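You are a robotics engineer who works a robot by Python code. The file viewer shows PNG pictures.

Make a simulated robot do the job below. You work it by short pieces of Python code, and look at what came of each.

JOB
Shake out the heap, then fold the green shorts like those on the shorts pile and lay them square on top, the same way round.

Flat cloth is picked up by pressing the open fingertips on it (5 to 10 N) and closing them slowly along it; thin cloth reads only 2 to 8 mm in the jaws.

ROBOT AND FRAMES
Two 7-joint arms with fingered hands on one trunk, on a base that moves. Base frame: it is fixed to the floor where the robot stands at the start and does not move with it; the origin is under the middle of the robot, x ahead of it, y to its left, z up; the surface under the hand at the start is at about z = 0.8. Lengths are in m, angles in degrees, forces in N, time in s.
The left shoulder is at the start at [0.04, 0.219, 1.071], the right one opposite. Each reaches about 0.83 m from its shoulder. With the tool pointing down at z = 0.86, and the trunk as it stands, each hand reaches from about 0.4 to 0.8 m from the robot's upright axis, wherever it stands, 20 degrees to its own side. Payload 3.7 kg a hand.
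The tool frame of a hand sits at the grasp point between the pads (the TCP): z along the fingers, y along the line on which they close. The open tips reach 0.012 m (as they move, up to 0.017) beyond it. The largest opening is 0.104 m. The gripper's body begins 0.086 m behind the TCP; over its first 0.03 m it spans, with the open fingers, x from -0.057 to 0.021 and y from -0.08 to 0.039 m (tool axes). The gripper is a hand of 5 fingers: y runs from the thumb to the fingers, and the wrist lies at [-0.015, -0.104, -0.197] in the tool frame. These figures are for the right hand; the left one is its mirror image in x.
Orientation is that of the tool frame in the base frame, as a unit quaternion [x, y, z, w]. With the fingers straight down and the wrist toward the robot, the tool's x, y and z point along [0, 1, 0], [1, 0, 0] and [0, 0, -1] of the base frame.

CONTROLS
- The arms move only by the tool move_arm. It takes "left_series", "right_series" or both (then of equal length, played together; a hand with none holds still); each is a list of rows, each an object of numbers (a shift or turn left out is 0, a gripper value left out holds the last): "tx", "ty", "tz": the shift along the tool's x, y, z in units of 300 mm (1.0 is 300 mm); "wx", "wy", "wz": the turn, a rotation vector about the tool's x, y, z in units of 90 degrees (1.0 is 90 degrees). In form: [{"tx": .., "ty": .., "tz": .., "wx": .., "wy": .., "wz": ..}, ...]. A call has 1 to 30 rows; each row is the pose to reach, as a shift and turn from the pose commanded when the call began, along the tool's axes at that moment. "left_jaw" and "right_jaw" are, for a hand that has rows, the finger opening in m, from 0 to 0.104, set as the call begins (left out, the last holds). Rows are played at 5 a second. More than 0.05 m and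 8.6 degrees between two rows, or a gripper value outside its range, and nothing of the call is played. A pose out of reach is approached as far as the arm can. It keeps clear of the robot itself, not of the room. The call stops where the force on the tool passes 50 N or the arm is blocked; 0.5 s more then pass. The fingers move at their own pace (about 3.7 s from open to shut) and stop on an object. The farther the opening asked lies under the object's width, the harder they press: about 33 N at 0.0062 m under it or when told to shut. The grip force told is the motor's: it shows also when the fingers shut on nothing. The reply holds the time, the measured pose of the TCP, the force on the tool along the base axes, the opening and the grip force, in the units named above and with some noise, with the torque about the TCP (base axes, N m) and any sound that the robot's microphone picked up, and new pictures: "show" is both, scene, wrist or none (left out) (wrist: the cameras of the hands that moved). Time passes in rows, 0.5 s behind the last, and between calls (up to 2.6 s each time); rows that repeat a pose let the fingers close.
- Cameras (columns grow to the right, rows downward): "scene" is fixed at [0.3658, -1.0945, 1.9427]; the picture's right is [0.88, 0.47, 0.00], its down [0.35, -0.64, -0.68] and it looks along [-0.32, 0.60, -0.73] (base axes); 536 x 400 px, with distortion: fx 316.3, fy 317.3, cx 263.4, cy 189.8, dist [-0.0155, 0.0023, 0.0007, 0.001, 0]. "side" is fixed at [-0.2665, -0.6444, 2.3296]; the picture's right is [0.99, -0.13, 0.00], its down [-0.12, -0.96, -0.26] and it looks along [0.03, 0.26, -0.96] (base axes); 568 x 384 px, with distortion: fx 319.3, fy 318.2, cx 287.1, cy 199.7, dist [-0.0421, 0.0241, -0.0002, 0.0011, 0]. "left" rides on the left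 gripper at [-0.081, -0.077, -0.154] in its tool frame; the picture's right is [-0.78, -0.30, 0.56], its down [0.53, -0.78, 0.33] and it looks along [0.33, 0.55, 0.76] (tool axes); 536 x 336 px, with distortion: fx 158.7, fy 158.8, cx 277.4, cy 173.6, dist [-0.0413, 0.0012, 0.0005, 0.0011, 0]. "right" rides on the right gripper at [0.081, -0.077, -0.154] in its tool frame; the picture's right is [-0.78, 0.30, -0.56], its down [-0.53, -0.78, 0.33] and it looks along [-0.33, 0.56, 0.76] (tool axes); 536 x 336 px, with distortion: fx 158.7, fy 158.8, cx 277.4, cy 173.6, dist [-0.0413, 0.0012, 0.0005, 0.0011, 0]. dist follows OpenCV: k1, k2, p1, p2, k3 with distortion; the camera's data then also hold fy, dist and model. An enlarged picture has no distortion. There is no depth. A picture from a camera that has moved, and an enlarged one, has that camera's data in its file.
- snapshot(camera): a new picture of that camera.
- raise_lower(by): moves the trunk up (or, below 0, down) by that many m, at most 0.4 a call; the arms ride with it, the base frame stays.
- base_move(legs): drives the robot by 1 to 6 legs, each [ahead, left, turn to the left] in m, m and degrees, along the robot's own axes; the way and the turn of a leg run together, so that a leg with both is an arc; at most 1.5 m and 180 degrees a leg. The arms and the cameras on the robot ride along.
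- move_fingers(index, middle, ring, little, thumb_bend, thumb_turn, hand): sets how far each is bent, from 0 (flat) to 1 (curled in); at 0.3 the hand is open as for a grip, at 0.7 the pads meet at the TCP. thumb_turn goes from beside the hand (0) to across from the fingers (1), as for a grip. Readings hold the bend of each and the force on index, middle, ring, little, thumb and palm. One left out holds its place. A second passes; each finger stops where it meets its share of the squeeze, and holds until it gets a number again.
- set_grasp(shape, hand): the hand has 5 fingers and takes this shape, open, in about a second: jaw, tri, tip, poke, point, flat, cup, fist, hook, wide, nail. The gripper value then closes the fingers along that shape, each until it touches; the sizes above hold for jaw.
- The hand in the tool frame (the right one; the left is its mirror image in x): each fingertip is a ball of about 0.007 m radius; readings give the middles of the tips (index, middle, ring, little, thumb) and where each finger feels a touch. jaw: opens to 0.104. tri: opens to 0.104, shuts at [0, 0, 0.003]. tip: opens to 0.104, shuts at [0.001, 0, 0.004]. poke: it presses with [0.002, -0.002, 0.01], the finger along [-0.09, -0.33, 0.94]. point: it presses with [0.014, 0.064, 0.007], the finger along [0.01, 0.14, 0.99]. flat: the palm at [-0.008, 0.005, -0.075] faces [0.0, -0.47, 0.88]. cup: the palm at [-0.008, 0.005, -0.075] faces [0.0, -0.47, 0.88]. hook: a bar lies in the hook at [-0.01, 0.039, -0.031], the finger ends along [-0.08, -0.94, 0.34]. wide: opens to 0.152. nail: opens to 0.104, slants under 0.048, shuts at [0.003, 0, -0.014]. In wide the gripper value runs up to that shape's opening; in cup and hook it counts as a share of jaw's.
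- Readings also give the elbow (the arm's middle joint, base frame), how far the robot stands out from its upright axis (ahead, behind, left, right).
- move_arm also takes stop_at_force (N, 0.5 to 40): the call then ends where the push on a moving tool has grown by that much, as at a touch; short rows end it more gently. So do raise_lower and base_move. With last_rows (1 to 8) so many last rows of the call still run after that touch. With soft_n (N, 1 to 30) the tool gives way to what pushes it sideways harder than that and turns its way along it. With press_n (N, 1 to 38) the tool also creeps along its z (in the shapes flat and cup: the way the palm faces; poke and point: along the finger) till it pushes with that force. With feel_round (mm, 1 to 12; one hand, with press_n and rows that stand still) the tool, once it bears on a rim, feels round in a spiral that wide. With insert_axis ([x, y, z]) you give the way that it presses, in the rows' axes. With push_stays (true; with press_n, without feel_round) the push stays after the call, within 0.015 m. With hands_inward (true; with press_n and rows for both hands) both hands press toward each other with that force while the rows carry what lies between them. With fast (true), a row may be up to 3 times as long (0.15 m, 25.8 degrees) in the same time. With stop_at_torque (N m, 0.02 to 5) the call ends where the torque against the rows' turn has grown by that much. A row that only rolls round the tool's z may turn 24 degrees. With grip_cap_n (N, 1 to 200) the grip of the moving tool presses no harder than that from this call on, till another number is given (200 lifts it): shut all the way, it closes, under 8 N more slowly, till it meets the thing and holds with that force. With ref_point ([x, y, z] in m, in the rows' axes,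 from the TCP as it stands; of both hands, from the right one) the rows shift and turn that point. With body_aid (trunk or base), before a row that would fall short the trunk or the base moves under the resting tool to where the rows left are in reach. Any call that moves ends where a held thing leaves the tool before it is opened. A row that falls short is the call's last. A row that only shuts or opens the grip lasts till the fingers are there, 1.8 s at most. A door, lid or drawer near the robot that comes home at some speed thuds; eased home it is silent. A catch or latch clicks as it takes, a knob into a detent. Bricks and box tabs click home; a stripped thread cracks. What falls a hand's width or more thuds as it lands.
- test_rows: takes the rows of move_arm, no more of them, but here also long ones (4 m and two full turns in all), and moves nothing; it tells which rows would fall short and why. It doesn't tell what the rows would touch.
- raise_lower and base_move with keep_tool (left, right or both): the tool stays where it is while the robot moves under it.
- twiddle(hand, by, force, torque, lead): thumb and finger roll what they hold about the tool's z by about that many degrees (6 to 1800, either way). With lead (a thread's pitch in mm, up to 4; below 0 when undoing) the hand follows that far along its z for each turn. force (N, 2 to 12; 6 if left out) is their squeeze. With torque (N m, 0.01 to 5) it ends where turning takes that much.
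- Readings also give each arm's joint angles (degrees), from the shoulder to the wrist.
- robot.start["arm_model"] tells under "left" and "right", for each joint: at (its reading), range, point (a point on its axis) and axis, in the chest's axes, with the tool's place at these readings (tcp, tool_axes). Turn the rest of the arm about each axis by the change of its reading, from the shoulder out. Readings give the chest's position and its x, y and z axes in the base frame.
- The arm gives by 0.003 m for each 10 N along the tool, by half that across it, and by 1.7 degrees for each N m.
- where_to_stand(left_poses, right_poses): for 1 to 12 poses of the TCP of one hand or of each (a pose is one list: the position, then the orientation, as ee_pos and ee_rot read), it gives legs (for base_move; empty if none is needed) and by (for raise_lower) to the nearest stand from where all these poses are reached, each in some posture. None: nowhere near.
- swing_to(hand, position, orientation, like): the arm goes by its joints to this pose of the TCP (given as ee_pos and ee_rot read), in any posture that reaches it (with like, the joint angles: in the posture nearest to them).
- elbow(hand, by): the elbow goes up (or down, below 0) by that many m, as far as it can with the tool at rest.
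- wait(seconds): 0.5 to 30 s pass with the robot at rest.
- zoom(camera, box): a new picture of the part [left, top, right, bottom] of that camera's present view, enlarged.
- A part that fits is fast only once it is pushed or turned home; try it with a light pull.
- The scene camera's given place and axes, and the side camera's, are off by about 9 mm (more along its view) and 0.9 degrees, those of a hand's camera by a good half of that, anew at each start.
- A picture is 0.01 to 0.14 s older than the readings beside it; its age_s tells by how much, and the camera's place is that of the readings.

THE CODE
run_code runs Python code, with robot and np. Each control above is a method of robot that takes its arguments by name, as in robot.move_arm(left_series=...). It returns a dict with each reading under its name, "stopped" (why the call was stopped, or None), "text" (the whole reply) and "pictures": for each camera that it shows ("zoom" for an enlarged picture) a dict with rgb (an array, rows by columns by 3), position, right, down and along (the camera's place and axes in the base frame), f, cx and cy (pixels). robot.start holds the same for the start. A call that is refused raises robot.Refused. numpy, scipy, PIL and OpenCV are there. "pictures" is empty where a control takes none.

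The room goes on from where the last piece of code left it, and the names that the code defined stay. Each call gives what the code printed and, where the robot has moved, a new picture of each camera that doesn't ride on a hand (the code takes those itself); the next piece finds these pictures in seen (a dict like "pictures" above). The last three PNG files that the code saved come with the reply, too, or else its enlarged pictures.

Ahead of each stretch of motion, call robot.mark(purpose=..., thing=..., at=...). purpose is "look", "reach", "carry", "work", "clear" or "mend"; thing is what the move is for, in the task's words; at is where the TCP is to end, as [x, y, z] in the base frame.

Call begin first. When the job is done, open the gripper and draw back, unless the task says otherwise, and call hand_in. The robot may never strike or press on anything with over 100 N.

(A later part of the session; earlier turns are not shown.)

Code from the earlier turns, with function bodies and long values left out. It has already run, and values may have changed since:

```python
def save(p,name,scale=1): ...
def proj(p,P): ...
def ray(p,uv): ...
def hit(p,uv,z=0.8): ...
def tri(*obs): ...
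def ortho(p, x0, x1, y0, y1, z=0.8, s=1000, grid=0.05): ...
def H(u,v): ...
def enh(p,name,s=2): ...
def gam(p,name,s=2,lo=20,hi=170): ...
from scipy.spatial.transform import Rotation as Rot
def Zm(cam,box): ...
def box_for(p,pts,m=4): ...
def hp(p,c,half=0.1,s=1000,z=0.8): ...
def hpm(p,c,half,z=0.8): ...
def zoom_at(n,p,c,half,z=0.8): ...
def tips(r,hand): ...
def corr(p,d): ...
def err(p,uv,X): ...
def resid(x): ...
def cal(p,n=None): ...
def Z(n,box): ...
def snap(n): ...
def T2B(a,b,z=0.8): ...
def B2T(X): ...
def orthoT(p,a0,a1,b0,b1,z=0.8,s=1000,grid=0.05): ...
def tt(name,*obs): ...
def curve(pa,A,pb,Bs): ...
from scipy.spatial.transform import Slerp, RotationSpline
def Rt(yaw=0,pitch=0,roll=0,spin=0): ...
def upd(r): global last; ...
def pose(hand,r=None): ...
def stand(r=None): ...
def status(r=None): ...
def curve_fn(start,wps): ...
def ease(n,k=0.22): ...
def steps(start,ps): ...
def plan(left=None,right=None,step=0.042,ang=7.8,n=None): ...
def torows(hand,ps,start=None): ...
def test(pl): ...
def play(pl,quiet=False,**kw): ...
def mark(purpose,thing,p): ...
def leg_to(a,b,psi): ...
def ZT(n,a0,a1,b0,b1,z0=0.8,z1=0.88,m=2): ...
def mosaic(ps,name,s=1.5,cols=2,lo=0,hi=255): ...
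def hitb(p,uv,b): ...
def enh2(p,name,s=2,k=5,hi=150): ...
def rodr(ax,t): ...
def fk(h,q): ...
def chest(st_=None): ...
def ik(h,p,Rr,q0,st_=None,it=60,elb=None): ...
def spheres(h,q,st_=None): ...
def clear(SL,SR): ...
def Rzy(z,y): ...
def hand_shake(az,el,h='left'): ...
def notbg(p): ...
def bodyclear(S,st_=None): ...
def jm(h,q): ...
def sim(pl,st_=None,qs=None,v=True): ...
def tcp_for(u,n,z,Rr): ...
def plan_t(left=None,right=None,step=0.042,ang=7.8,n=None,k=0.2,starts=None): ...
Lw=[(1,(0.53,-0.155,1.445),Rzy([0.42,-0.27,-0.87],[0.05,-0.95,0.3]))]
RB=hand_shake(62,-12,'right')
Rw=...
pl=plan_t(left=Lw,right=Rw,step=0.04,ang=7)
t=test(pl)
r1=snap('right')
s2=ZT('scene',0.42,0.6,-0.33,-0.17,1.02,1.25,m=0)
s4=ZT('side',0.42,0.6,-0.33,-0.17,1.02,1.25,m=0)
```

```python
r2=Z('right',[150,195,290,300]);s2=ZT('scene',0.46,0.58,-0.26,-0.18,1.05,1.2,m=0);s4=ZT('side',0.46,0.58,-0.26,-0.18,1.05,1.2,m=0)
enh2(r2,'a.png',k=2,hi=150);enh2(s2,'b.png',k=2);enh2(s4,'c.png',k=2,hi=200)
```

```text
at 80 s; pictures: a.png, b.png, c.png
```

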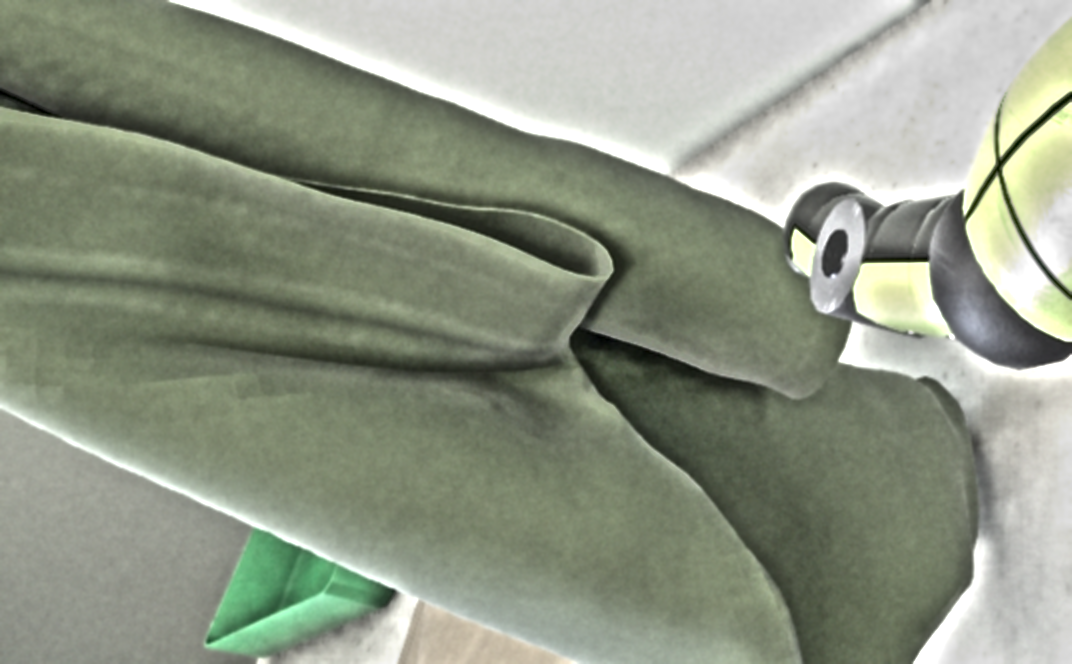

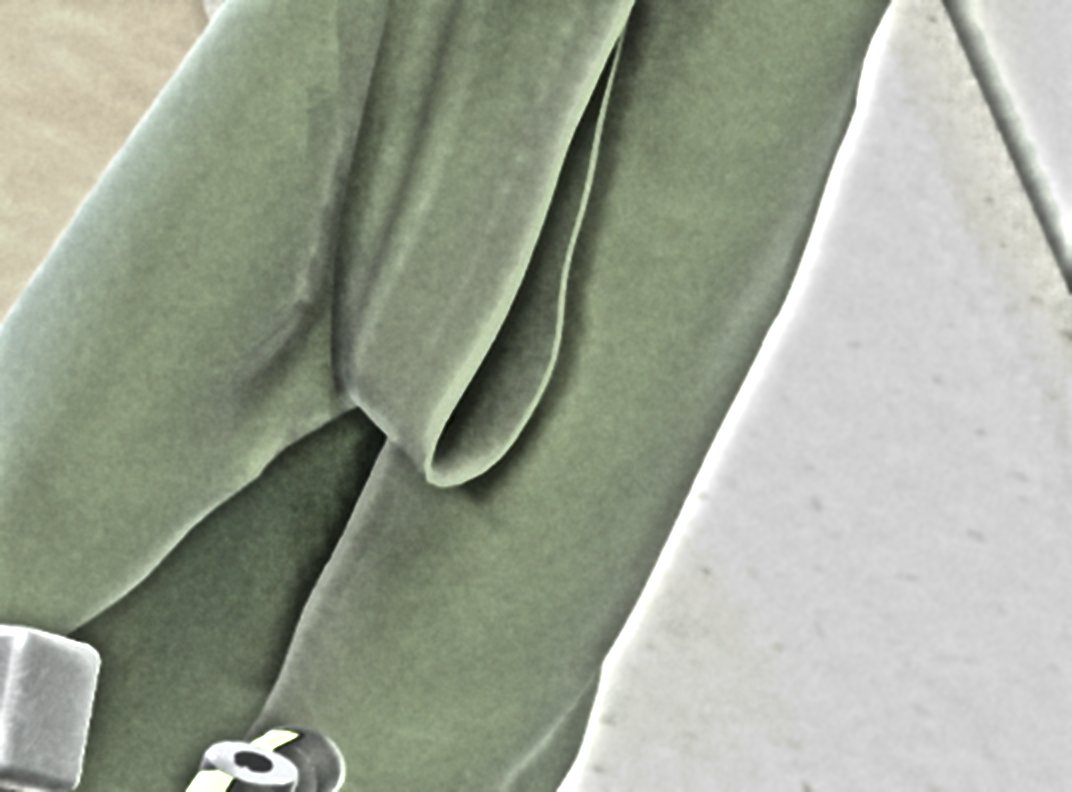

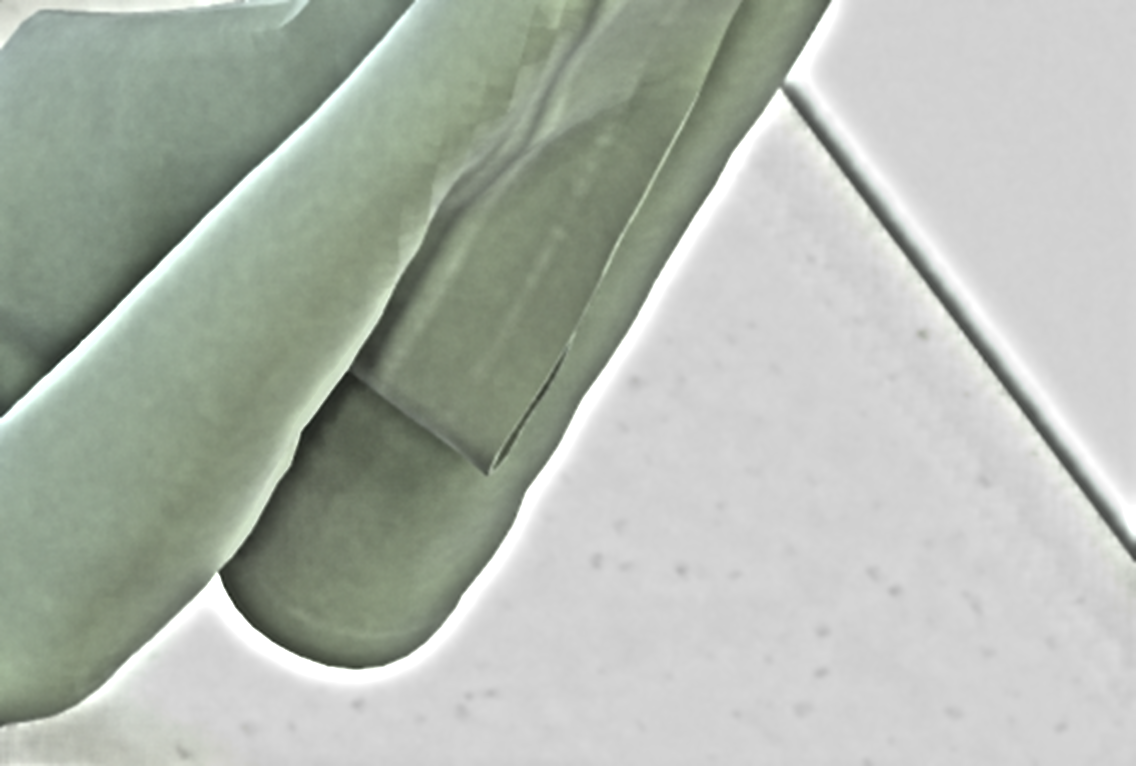

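```python
XB=B2T(tt('B',(s2,(438,485)),(s4,(490,473)),(r2,(606,276))))
XG=B2T(tt('groove end',(s2,(352,400)),(r2,(570,343))))
tt('groove end3',(s2,(352,400)),(r2,(570,343)),(s4,(352,370)))
print('front edge');curve(s2,[(440,425),(480,355),(520,270),(555,170),(610,50)],r2,[(600,279),(570,273),(520,252),(470,231),(400,210),(300,182),(200,152),(100,124),(0,108)])
print('front via side');curve(s2,[(440,425),(480,355),(520,270),(555,170),(610,50)],s4,[(490,473),(520,425),(560,360),(610,258),(650,190),(700,90),(745,0)])
print('back edge');curve(s2,[(490,468),(535,410),(558,345),(568,260),(598,140)],r2,[(611,265),(595,240),(560,220),(510,208),(450,206),(380,192),(300,182)])
print('B side edge');curve(s2,[(290,448),(200,520),(100,610)],r2,[(570,345),(605,400),(690,475),(750,555),(790,620),(800,660)])
print('other leg silhouette');curve(s2,[(860,100),(785,305),(690,490),(605,660)],s4,[(830,0),(780,95),(655,290),(530,490),(480,580),(440,630)])
print('other leg silhouette r');curve(s2,[(860,100),(785,305),(690,490),(605,660)],r2,[(170,0),(350,65),(530,132),(670,175),(780,225)])
print('other leg inner');curve(s2,[(385,445),(340,550),(300,620),(265,710)],r2,[(585,330),(660,350),(720,372),(795,397)])
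```

```text
B [ 0.5129 -0.2276  1.1059] [0.0007 0.0007 0.0005]
groove end [ 0.5141 -0.1806  1.0859] [0.0027 0.0027]
groove end3 [ 0.5127 -0.1828  1.0873] [0.0027 0.0028 0.0006]
front edge
   (440, 425) [ 0.4968 -0.2451  1.1398] 0.0 [539. 260.]
   (480, 355) [ 0.4992 -0.2406  1.1567] 0.0 [481. 235.]
   (520, 270) [ 0.5023 -0.2321  1.1739] 0.0 [412. 213.]
   (555, 170) [ 0.4988 -0.2309  1.2005] 0.0 [313. 185.]
   (610, 50) [ 0.5036 -0.2177  1.2226] 0.0001 [213. 155.]
front via side
   (440, 425) [ 0.5066 -0.2272  1.1241] 0.0 [508. 442.]
   (480, 355) [ 0.509  -0.2227  1.1412] 0.0001 [542. 388.]
   (520, 270) [ 0.5108 -0.2167  1.1612] 0.0001 [579. 321.]
   (555, 170) [ 0.5094 -0.2112  1.1847] 0.0001 [613. 252.]
   (610, 50) [ 0.5108 -0.2042  1.2122] 0.0001 [664. 161.]
back edge
   (490, 468) [ 0.5135 -0.2412  1.1254] 0.0 [583. 233.]
   (535, 410) [ 0.5241 -0.2265  1.1303] 0.0001 [548. 217.]
   (558, 345) [ 0.5256 -0.2186  1.1427] 0.0001 [501. 207.]
   (568, 260) [ 0.5208 -0.2133  1.1623] 0.0 [432. 202.]
   (598, 140) [ 0.5178 -0.2051  1.189 ] 0.0 [331. 185.]
B side edge
   (290, 448) [ 0.5278 -0.1347  1.0304] 0.0 [611. 406.]
   (200, 520) [ 0.5584 -0.053   0.9286] 0.0 [675. 462.]
   (100, 610) [ 0.4972 -0.1495  0.9838] 0.0001 [714. 507.]
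other leg silhouette
   (860, 100) [ 0.5723 -0.1897  1.1941] 0.0001 [801.  54.]
   (785, 305) [ 0.5776 -0.1975  1.1424] 0.0 [716. 193.]
   (690, 490) [ 0.5756 -0.2075  1.0947] 0.0 [628. 332.]
   (605, 660) [ 0.5741 -0.2172  1.0489] 0.0002 [550. 457.]
other leg silhouette r
   (860, 100) [ 0.5755 -0.1841  1.1897] 0.0001 [365.  70.]
   (785, 305) [ 0.5884 -0.18    1.1277] 0.0 [517. 127.]
   (690, 490) [ 0.5768 -0.2055  1.0931] 0.0001 [624. 160.]
   (605, 660) [ 0.5744 -0.2167  1.0486] 0.0001 [726. 200.]
other leg inner
   (385, 445) [ 0.5185 -0.1892  1.0829] 0.0 [589. 331.]
   (340, 550) [ 0.515  -0.2014  1.0602] 0.0 [660. 350.]
   (300, 620) [ 0.5077 -0.2145  1.0491] 0.0 [706. 367.]
   (265, 710) [ 0.5176 -0.2028  1.0074] 0.0 [768. 388.]
at 80 s; pictures: none, as the robot has not moved
```

```python
RB=hand_shake(78,-18,'right');GB=np.array([0.513,-0.210,1.120])
pl=plan(right=[(GB-0.06*RB[:,2]+[0.004,0,0],RB),(GB,RB)],step=0.03)
t=test(pl)
if 'every row' in t['text']:
    mark('reach','other waistband corner of the green shorts',GB)
    r=play(pl,right_jaw=0.042)
    r2=Z('right',[200,150,340,270]);s2=ZT('scene',0.46,0.58,-0.26,-0.18,1.05,1.2,m=0);s4=ZT('side',0.46,0.58,-0.26,-0.18,1.05,1.2,m=0)
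    enh2(r2,'a.png',k=2,hi=150);enh2(s2,'b.png',k=2);enh2(s4,'c.png',k=2,hi=200)
```

```text
every row is in reach
right fingertips at the last pose, as now bent (base frame): [[0.587, -0.022, 1.126], [0.588, -0.027, 1.109], [0.589, -0.036, 1.095], [0.593, -0.052, 1.084], [0.518, -0.033, 1.12]]
rows 8
t 82.3 stopped None stand [-0.028 -0.222 -0.2  ] chest z 1.2189
  left [ 0.5301 -0.1539  1.445 ] z [ 0.42 -0.27 -0.87] y [ 0.04 -0.95  0.32] F [ 0.3  0.1 -2.1] w 0.0 g 33.0 ff [0.0, 0.0, 0.0, 0.1, 0.0, 0.0] elbow [0.28 0.07 1.36] q [114.4, 16.6, -44.1, 46.3, 98.8, -89.5, -47.2]
  right [ 0.5128 -0.2098  1.1206] z [ 0.2   0.93 -0.3 ] y [ 0.98 -0.21  0.  ] F [ 1.5 -2.3  2.1] w 0.042 g 0.1 ff [0.0, 0.0, 0.1, 0.1, 0.1, 0.0] elbow [ 0.24 -0.64  1.12] q [64.8, 40.7, -69.1, 113.8, -155.4, 37.4, -50.9]
["right joints allow a turn about the tool's z of: [360.0, -160.0]"]
at 83 s; pictures: scene, side, a.png, b.png, c.png
```

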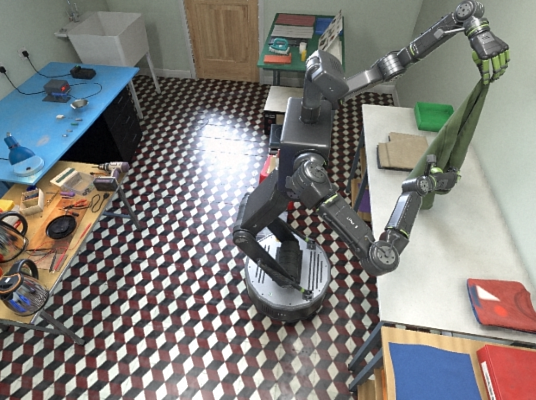

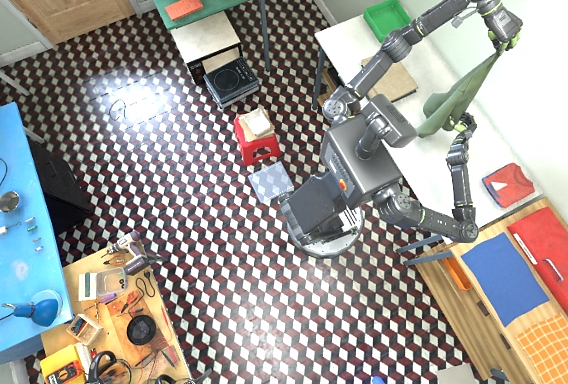

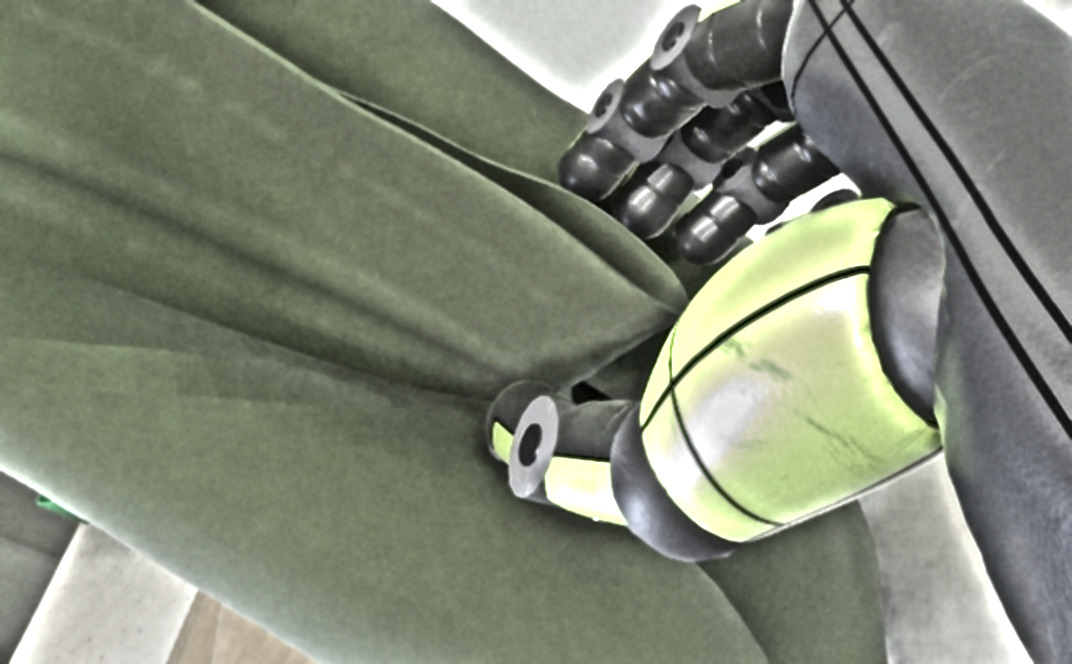

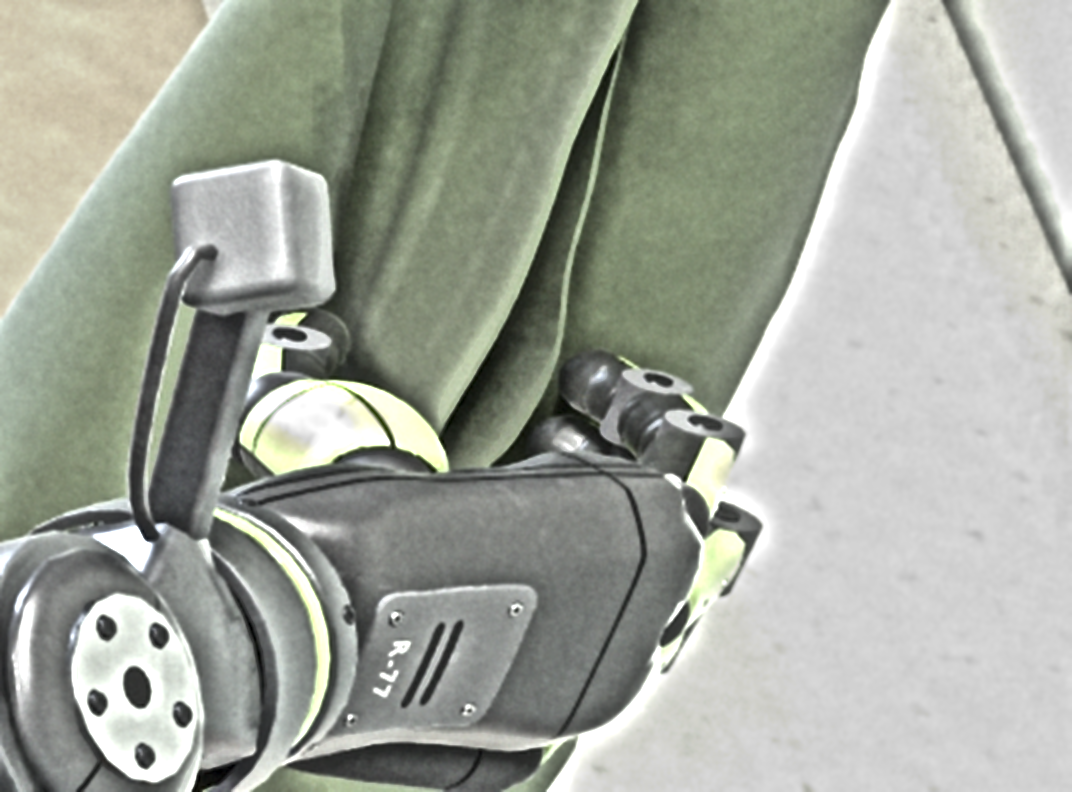

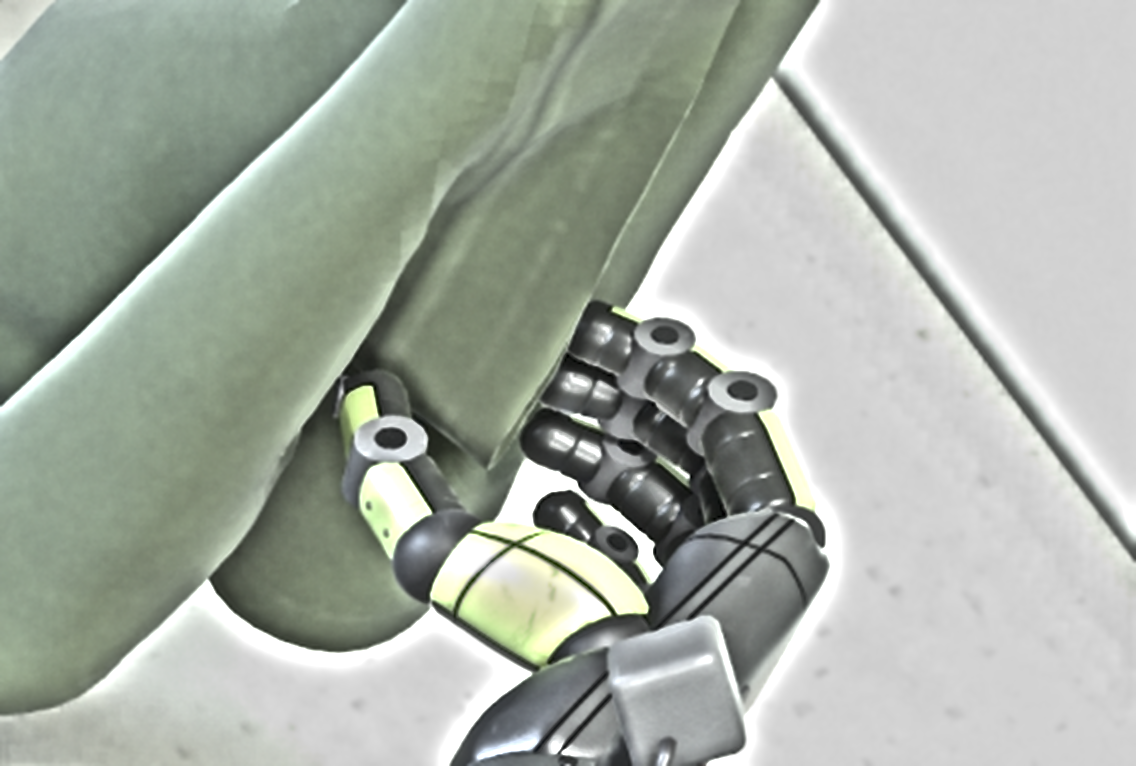

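```python
G2=GB+0.003*RB[:,2]
mark('reach','other waistband corner of the green shorts',G2)
r=play({'right':[(G2,RB)]*9},right_jaw=0.0)
r2=Z('right',[200,150,340,270]);s2=ZT('scene',0.46,0.58,-0.26,-0.18,1.05,1.2,m=0);s4=ZT('side',0.46,0.58,-0.26,-0.18,1.05,1.2,m=0)
mosaic([enh2(r2,None,s=1,k=1.5,hi=150),enh2(s2,None,s=1,k=2),enh2(s4,None,s=1,k=2,hi=200)],'a.png',s=1.3)
print(np.linalg.norm(pose('left')[0]-pose('right')[0]))
```

```text
rows 9
t 85.5 stopped None stand [-0.028 -0.222 -0.2  ] chest z 1.2189
  left [ 0.53   -0.1541  1.445 ] z [ 0.42 -0.27 -0.87] y [ 0.04 -0.95  0.32] F [ 0.3 -0.  -2.2] w 0.0 g 32.4 ff [0.0, 0.0, 0.0, 0.0, 0.1, 0.1] elbow [0.28 0.07 1.36] q [114.4, 16.6, -44.1, 46.3, 98.8, -89.5, -47.2]
  right [ 0.5139 -0.208   1.1194] z [ 0.2   0.93 -0.31] y [ 0.98 -0.21 -0.  ] F [ 1.7 -2.1  1.9] w 0.0 g 32.6 ff [0.0, 0.0, 0.0, 0.1, 0.1, 0.0] elbow [ 0.24 -0.63  1.12] q [65.5, 40.2, -69.6, 113.4, -154.5, 38.0, -51.3]
["right joints allow a turn about the tool's z of: [360.0, -160.0]"]
0.3304396162689941
at 87 s; pictures: scene, side, a.png
```

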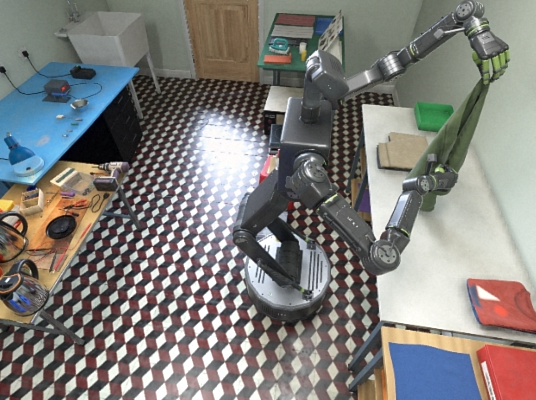

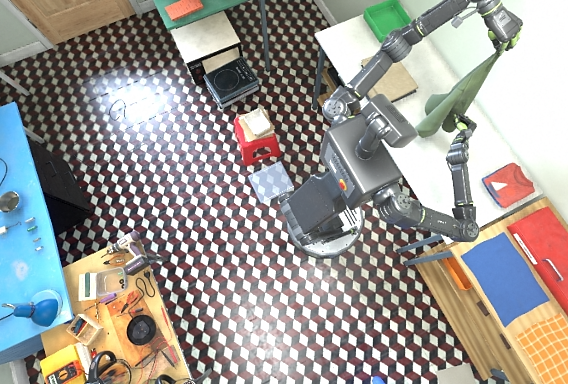

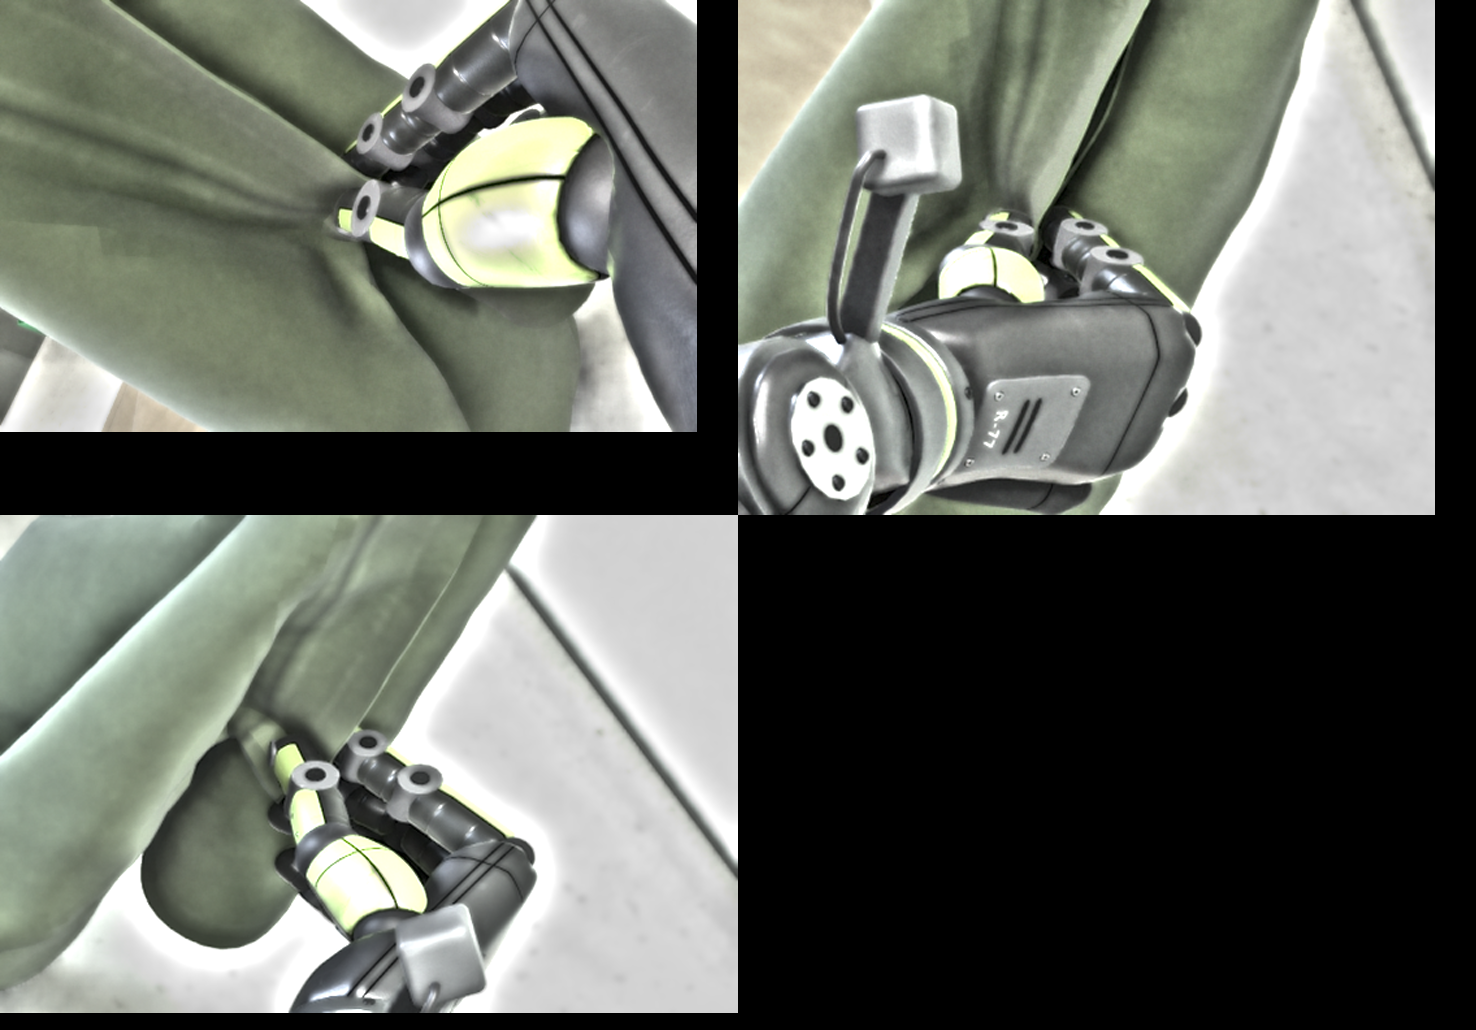

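```python
BC=-0.225
RLs=Rt(0,18,-6);RRs=Rt(0,18,6)
Lw=[(0.5,(0.52,-0.10,1.44),Slerp([0,1],Rot.from_matrix([pose('left')[1],RLs]))(0.55).as_matrix()),(1,(0.51,BC+0.16,1.39),RLs)]
Rw=[(0.5,(0.505,-0.335,1.235),Slerp([0,1],Rot.from_matrix([pose('right')[1],RRs]))(0.45).as_matrix()),(1,(0.51,BC-0.16,1.39),RRs)]
pl=plan_t(left=Lw,right=Rw,step=0.035,ang=7)
print([round(float(np.linalg.norm(a[0]-b[0])),3) for a,b in zip(pl['left'],pl['right'])])
t=test(pl)
if 'every row' in t['text']:
    mark('work','shake out the heap',Rw[-1][1])
    r=play(pl)
    s1=ZT('scene',0.42,0.6,-0.55,0.1,0.85,1.42,m=0);s3=ZT('side',0.42,0.6,-0.55,0.1,0.85,1.42,m=0)
    enh2(s1,'a.png',k=2);enh2(s3,'b.png',k=2,hi=220);mosaic([snap('left'),snap('right')],'c.png',s=1.6,hi=200)
```

```text
[0.328, 0.324, 0.319, 0.316, 0.314, 0.313, 0.313, 0.312, 0.311, 0.31, 0.31, 0.31, 0.312, 0.316, 0.318, 0.32]
every row is in reach
left fingertips at the last pose, as now bent (base frame): [[0.513, 0.098, 1.388], [0.502, 0.116, 1.385], [0.495, 0.129, 1.386], [0.489, 0.144, 1.398], [0.5, 0.101, 1.386]]
right fingertips at the last pose, as now bent (base frame): [[0.612, -0.189, 1.388], [0.612, -0.209, 1.385], [0.616, -0.224, 1.387], [0.62, -0.241, 1.397], [0.602, -0.199, 1.384]]
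rows 16
t 93.0 stopped None stand [-0.028 -0.222 -0.2  ] chest z 1.2197
  left [ 0.5095 -0.0658  1.3903] z [ 0.31 -0.1  -0.95] y [ 0.95 -0.01  0.31] F [ 0.2 -0.5 -0.7] w 0.0 g 33.1 ff [0.1, 0.0, 0.1, 0.0, 0.0, 0.1] elbow [0.25 0.16 1.34] q [115.3, 35.3, -61.4, 88.1, 68.7, -94.9, 48.6]
  right [ 0.5096 -0.3854  1.3894] z [ 0.31  0.11 -0.94] y [0.95 0.   0.31] F [ 0.5  0.  -0.4] w 0.0 g 33.0 ff [0.1, 0.0, 0.0, 0.0, 0.1, 0.1] elbow [ 0.22 -0.63  1.38] q [125.9, 38.6, -78.2, 88.2, -101.8, 84.9, -128.5]
["left joints allow a turn about the tool's z of: [110.0, -100.0]", "right joints allow a turn about the tool's z of: [100.0, -30.0]"]
at 95 s; pictures: scene, side, a.png, b.png, c.png
```

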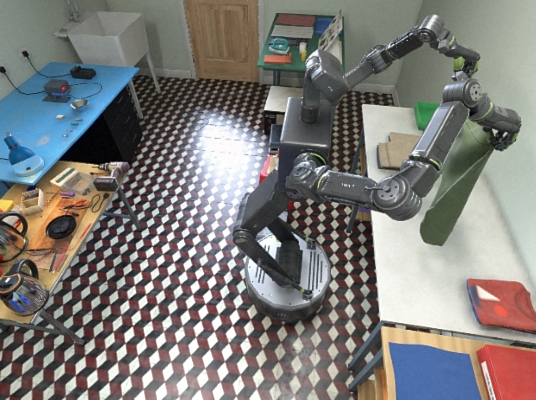

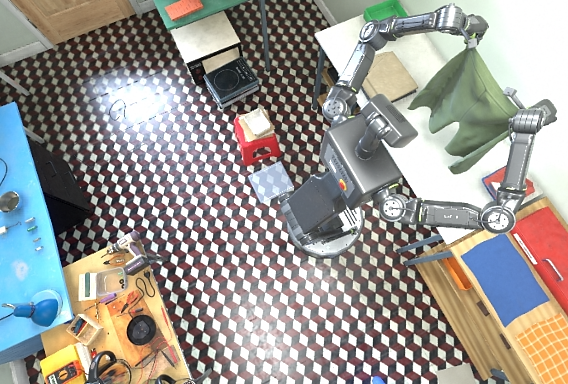

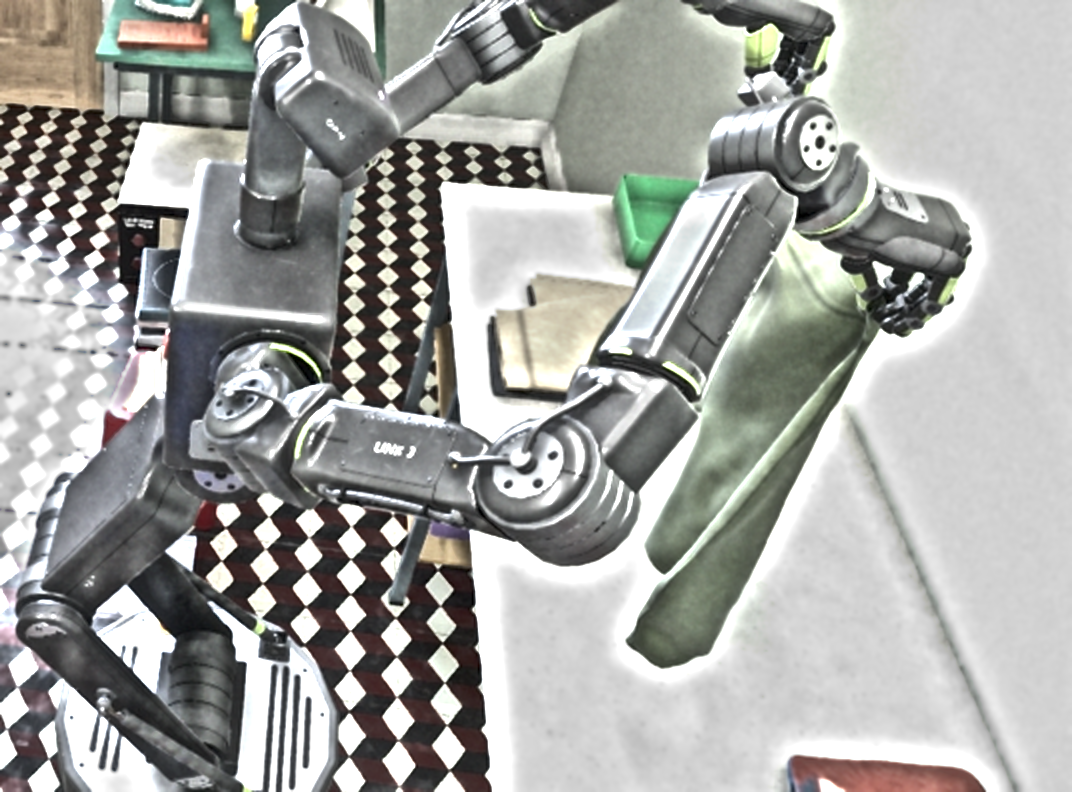

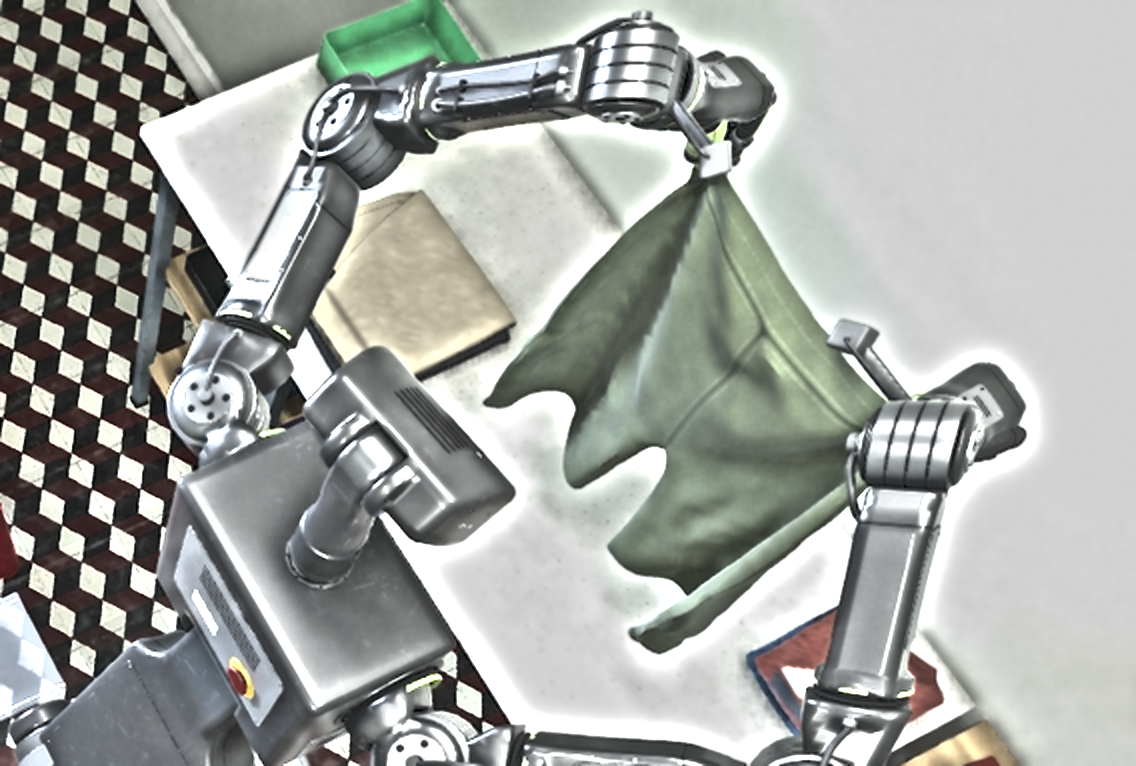

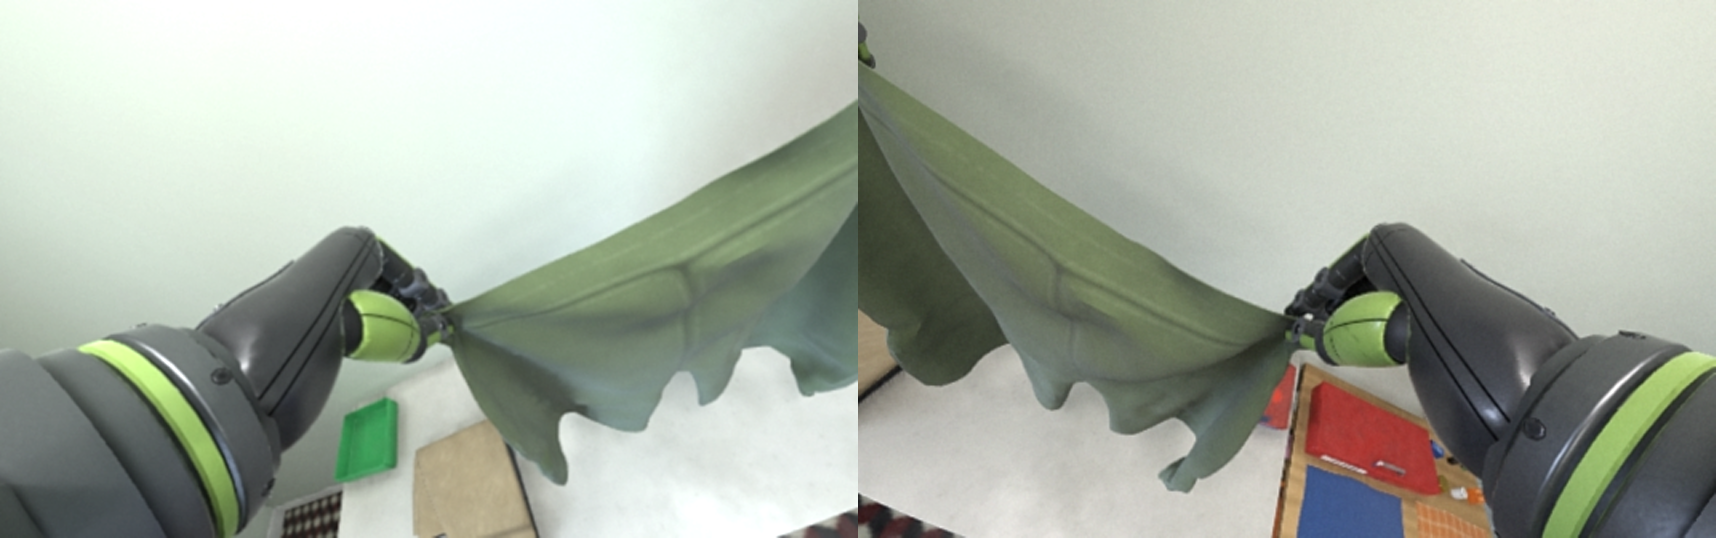

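```python
s3=ZT('side',0.45,0.55,-0.52,0.08,0.88,1.2,m=0);l2=Z('left',[270,180,536,336]);r2=Z('right',[0,170,290,336])
enh2(s3,'a.png',k=2,hi=220);enh2(l2,'b.png',k=2,hi=190);enh2(r2,'c.png',k=2,hi=160)
```

```text
at 97 s; pictures: a.png, b.png, c.png
```

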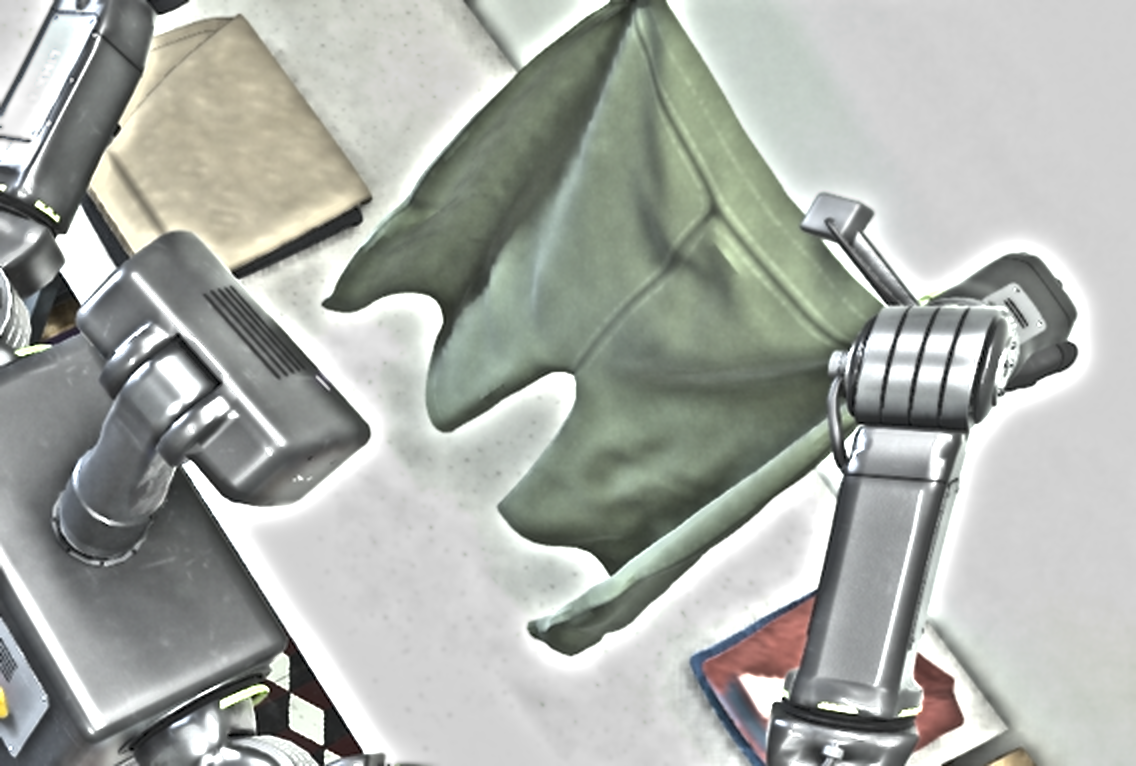

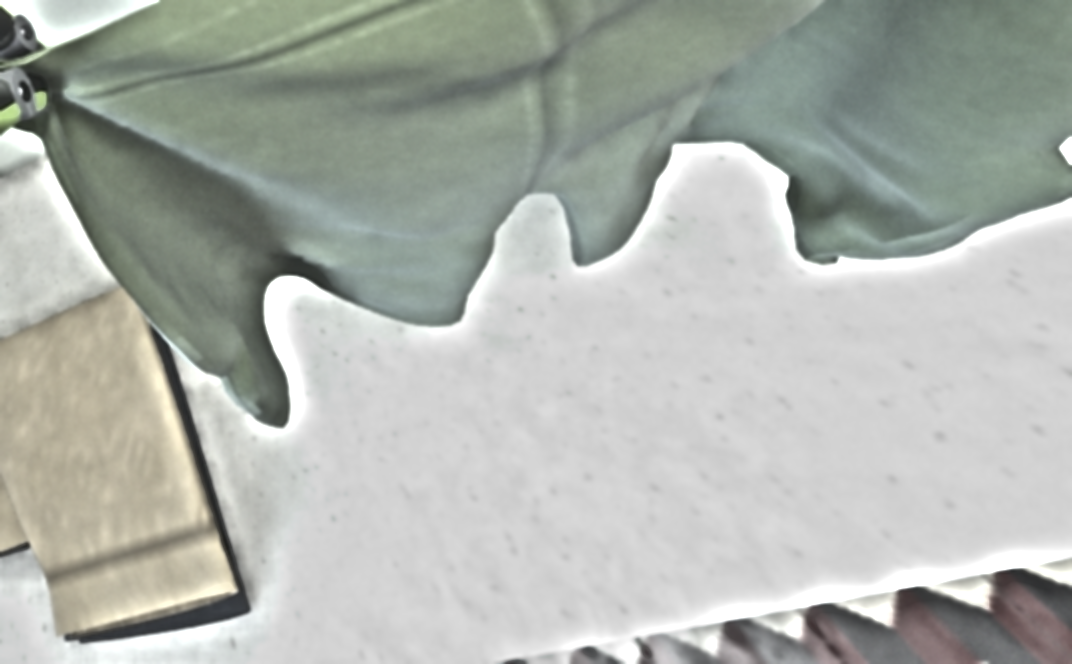

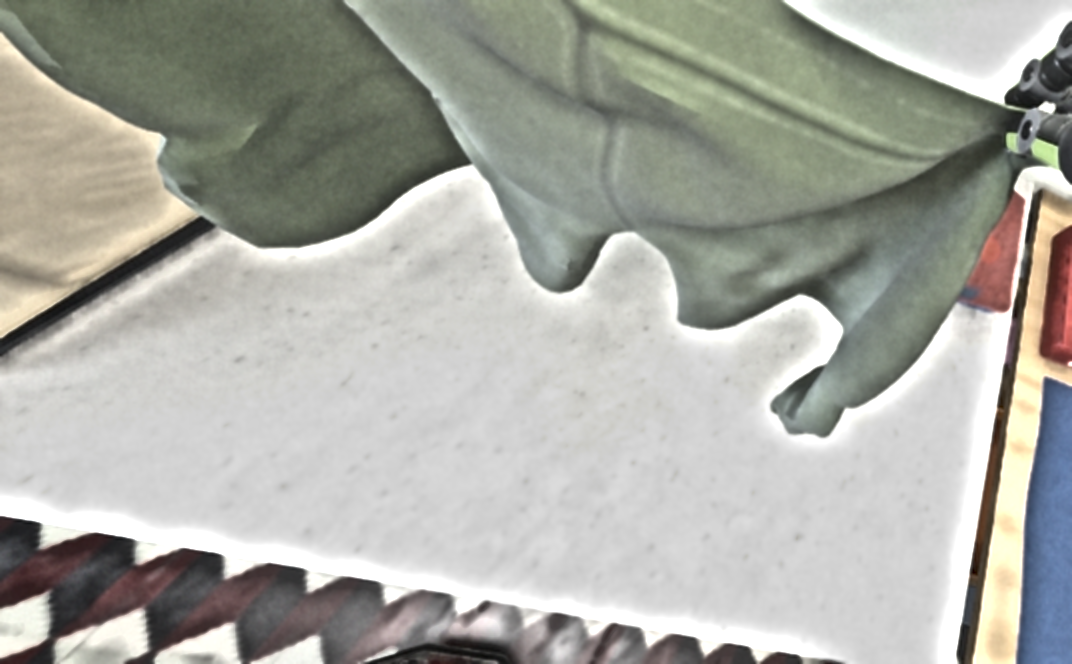

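```python
tt('L outer',(s3,(325,305)),(l2,(282,427)),(r2,(255,246)))
tt('L inner',(s3,(445,431)),(l2,(460,322)),(r2,(560,291)))
tt('R inner',(s3,(499,508)),(l2,(577,266)),(r2,(680,322)))
tt('R outer',(s3,(530,630)),(l2,(805,262)),(r2,(772,405)))
tt('crotch',(s3,(572,372)),(l2,(537,194)),(r2,(632,232)))
tt('T',(s3,(712,207)),(r2,(580,15)))
tt('R outer2',(s3,(570,654)),(r2,(825,436)))
```

```text
L outer [ 0.4708 -0.0177  0.9413] [0.0055 0.0016 0.0062]
L inner [ 0.503  -0.1839  0.929 ] [0.0041 0.0032 0.0019]
R inner [ 0.5117 -0.2783  0.9198] [0.0009 0.0003 0.0012]
R outer [ 0.477  -0.3932  0.9044] [0.0004 0.0006 0.0002]
crotch [ 0.5047 -0.2372  1.1194] [0.0041 0.0027 0.0026]
T [ 0.5052 -0.2178  1.3275] [0.0015 0.0015]
R outer2 [ 0.4577 -0.4372  0.9666] [0.0031 0.0031]
at 97 s; pictures: none, as the robot has not moved
```

```python
def both(a,z,pitch,half=0.1625,yaw=0,roll=6,bc=None):
    bc=BC if bc is None else bc
    return (np.array([a,bc+half,z]),Rt(-yaw,pitch,-roll)),(np.array([a,bc-half,z]),Rt(yaw,pitch,roll))
up=both(0.55,1.47,32,yaw=8);dn=both(0.50,1.35,12,yaw=10)
seq=[up,up,dn,dn,up,up,dn,dn,dn]
pl={'left':[s[0] for s in seq],'right':[s[1] for s in seq]}
print(steps(pose('left'),pl['left']))
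t=test(pl)
if 'every row' in t['text']:
    mark('work','shake out the heap',dn[1][0])
    r=play(pl,fast=True)
```

```text
(np.float64(0.12999999999999992), np.float64(20.098738786362144))
every row is in reach
left fingertips at the last pose, as now bent (base frame): [[0.502, 0.097, 1.347], [0.494, 0.116, 1.345], [0.489, 0.13, 1.346], [0.487, 0.146, 1.357], [0.49, 0.102, 1.347]]
right fingertips at the last pose, as now bent (base frame): [[0.601, -0.193, 1.348], [0.605, -0.213, 1.345], [0.612, -0.227, 1.348], [0.619, -0.242, 1.358], [0.593, -0.205, 1.345]]
rows 9
t 100.2 stopped None stand [-0.028 -0.222 -0.2  ] chest z 1.2201
  left [ 0.4995 -0.0627  1.3497] z [ 0.18 -0.14 -0.97] y [ 0.96 -0.17  0.2 ] F [ 0.4 -0.1 -0.7] w 0.0 g 33.1 ff [0.1, 0.0, 0.1, 0.0, 0.0, 0.1] elbow [0.25 0.18 1.32] q [110.8, 38.9, -60.1, 89.4, 77.3, -92.7, 41.1]
  right [ 0.4993 -0.3871  1.35  ] z [ 0.19  0.14 -0.97] y [0.96 0.17 0.21] F [ 0.3 -0.2 -0.8] w 0.0 g 33.5 ff [0.1, 0.0, 0.0, 0.1, 0.0, 0.1] elbow [ 0.22 -0.64  1.35] q [121.5, 42.2, -76.7, 89.5, -93.8, 82.7, -137.7]
["left joints allow a turn about the tool's z of: [100.0, -110.0]", "right joints allow a turn about the tool's z of: [110.0, -20.0]"]
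at 100 s; pictures: scene, side
```

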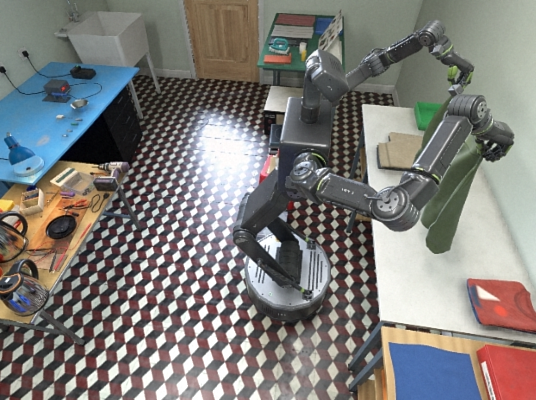

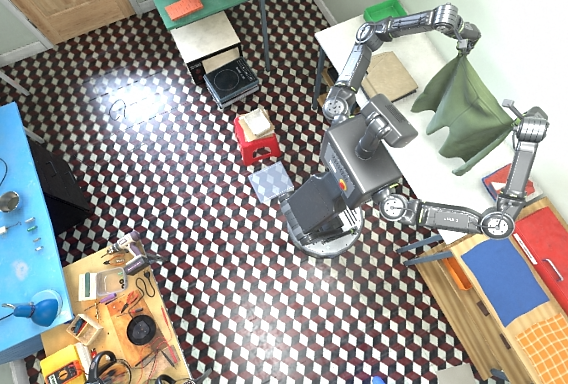

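```python
s3=ZT('side',0.45,0.55,-0.52,0.08,0.85,1.3,m=0);l2=snap('left');r2=snap('right')
enh2(s3,'a.png',k=2,hi=220);mosaic([l2,r2],'b.png',s=1.6,hi=200)
```

```text
at 104 s; pictures: a.png, b.png
```

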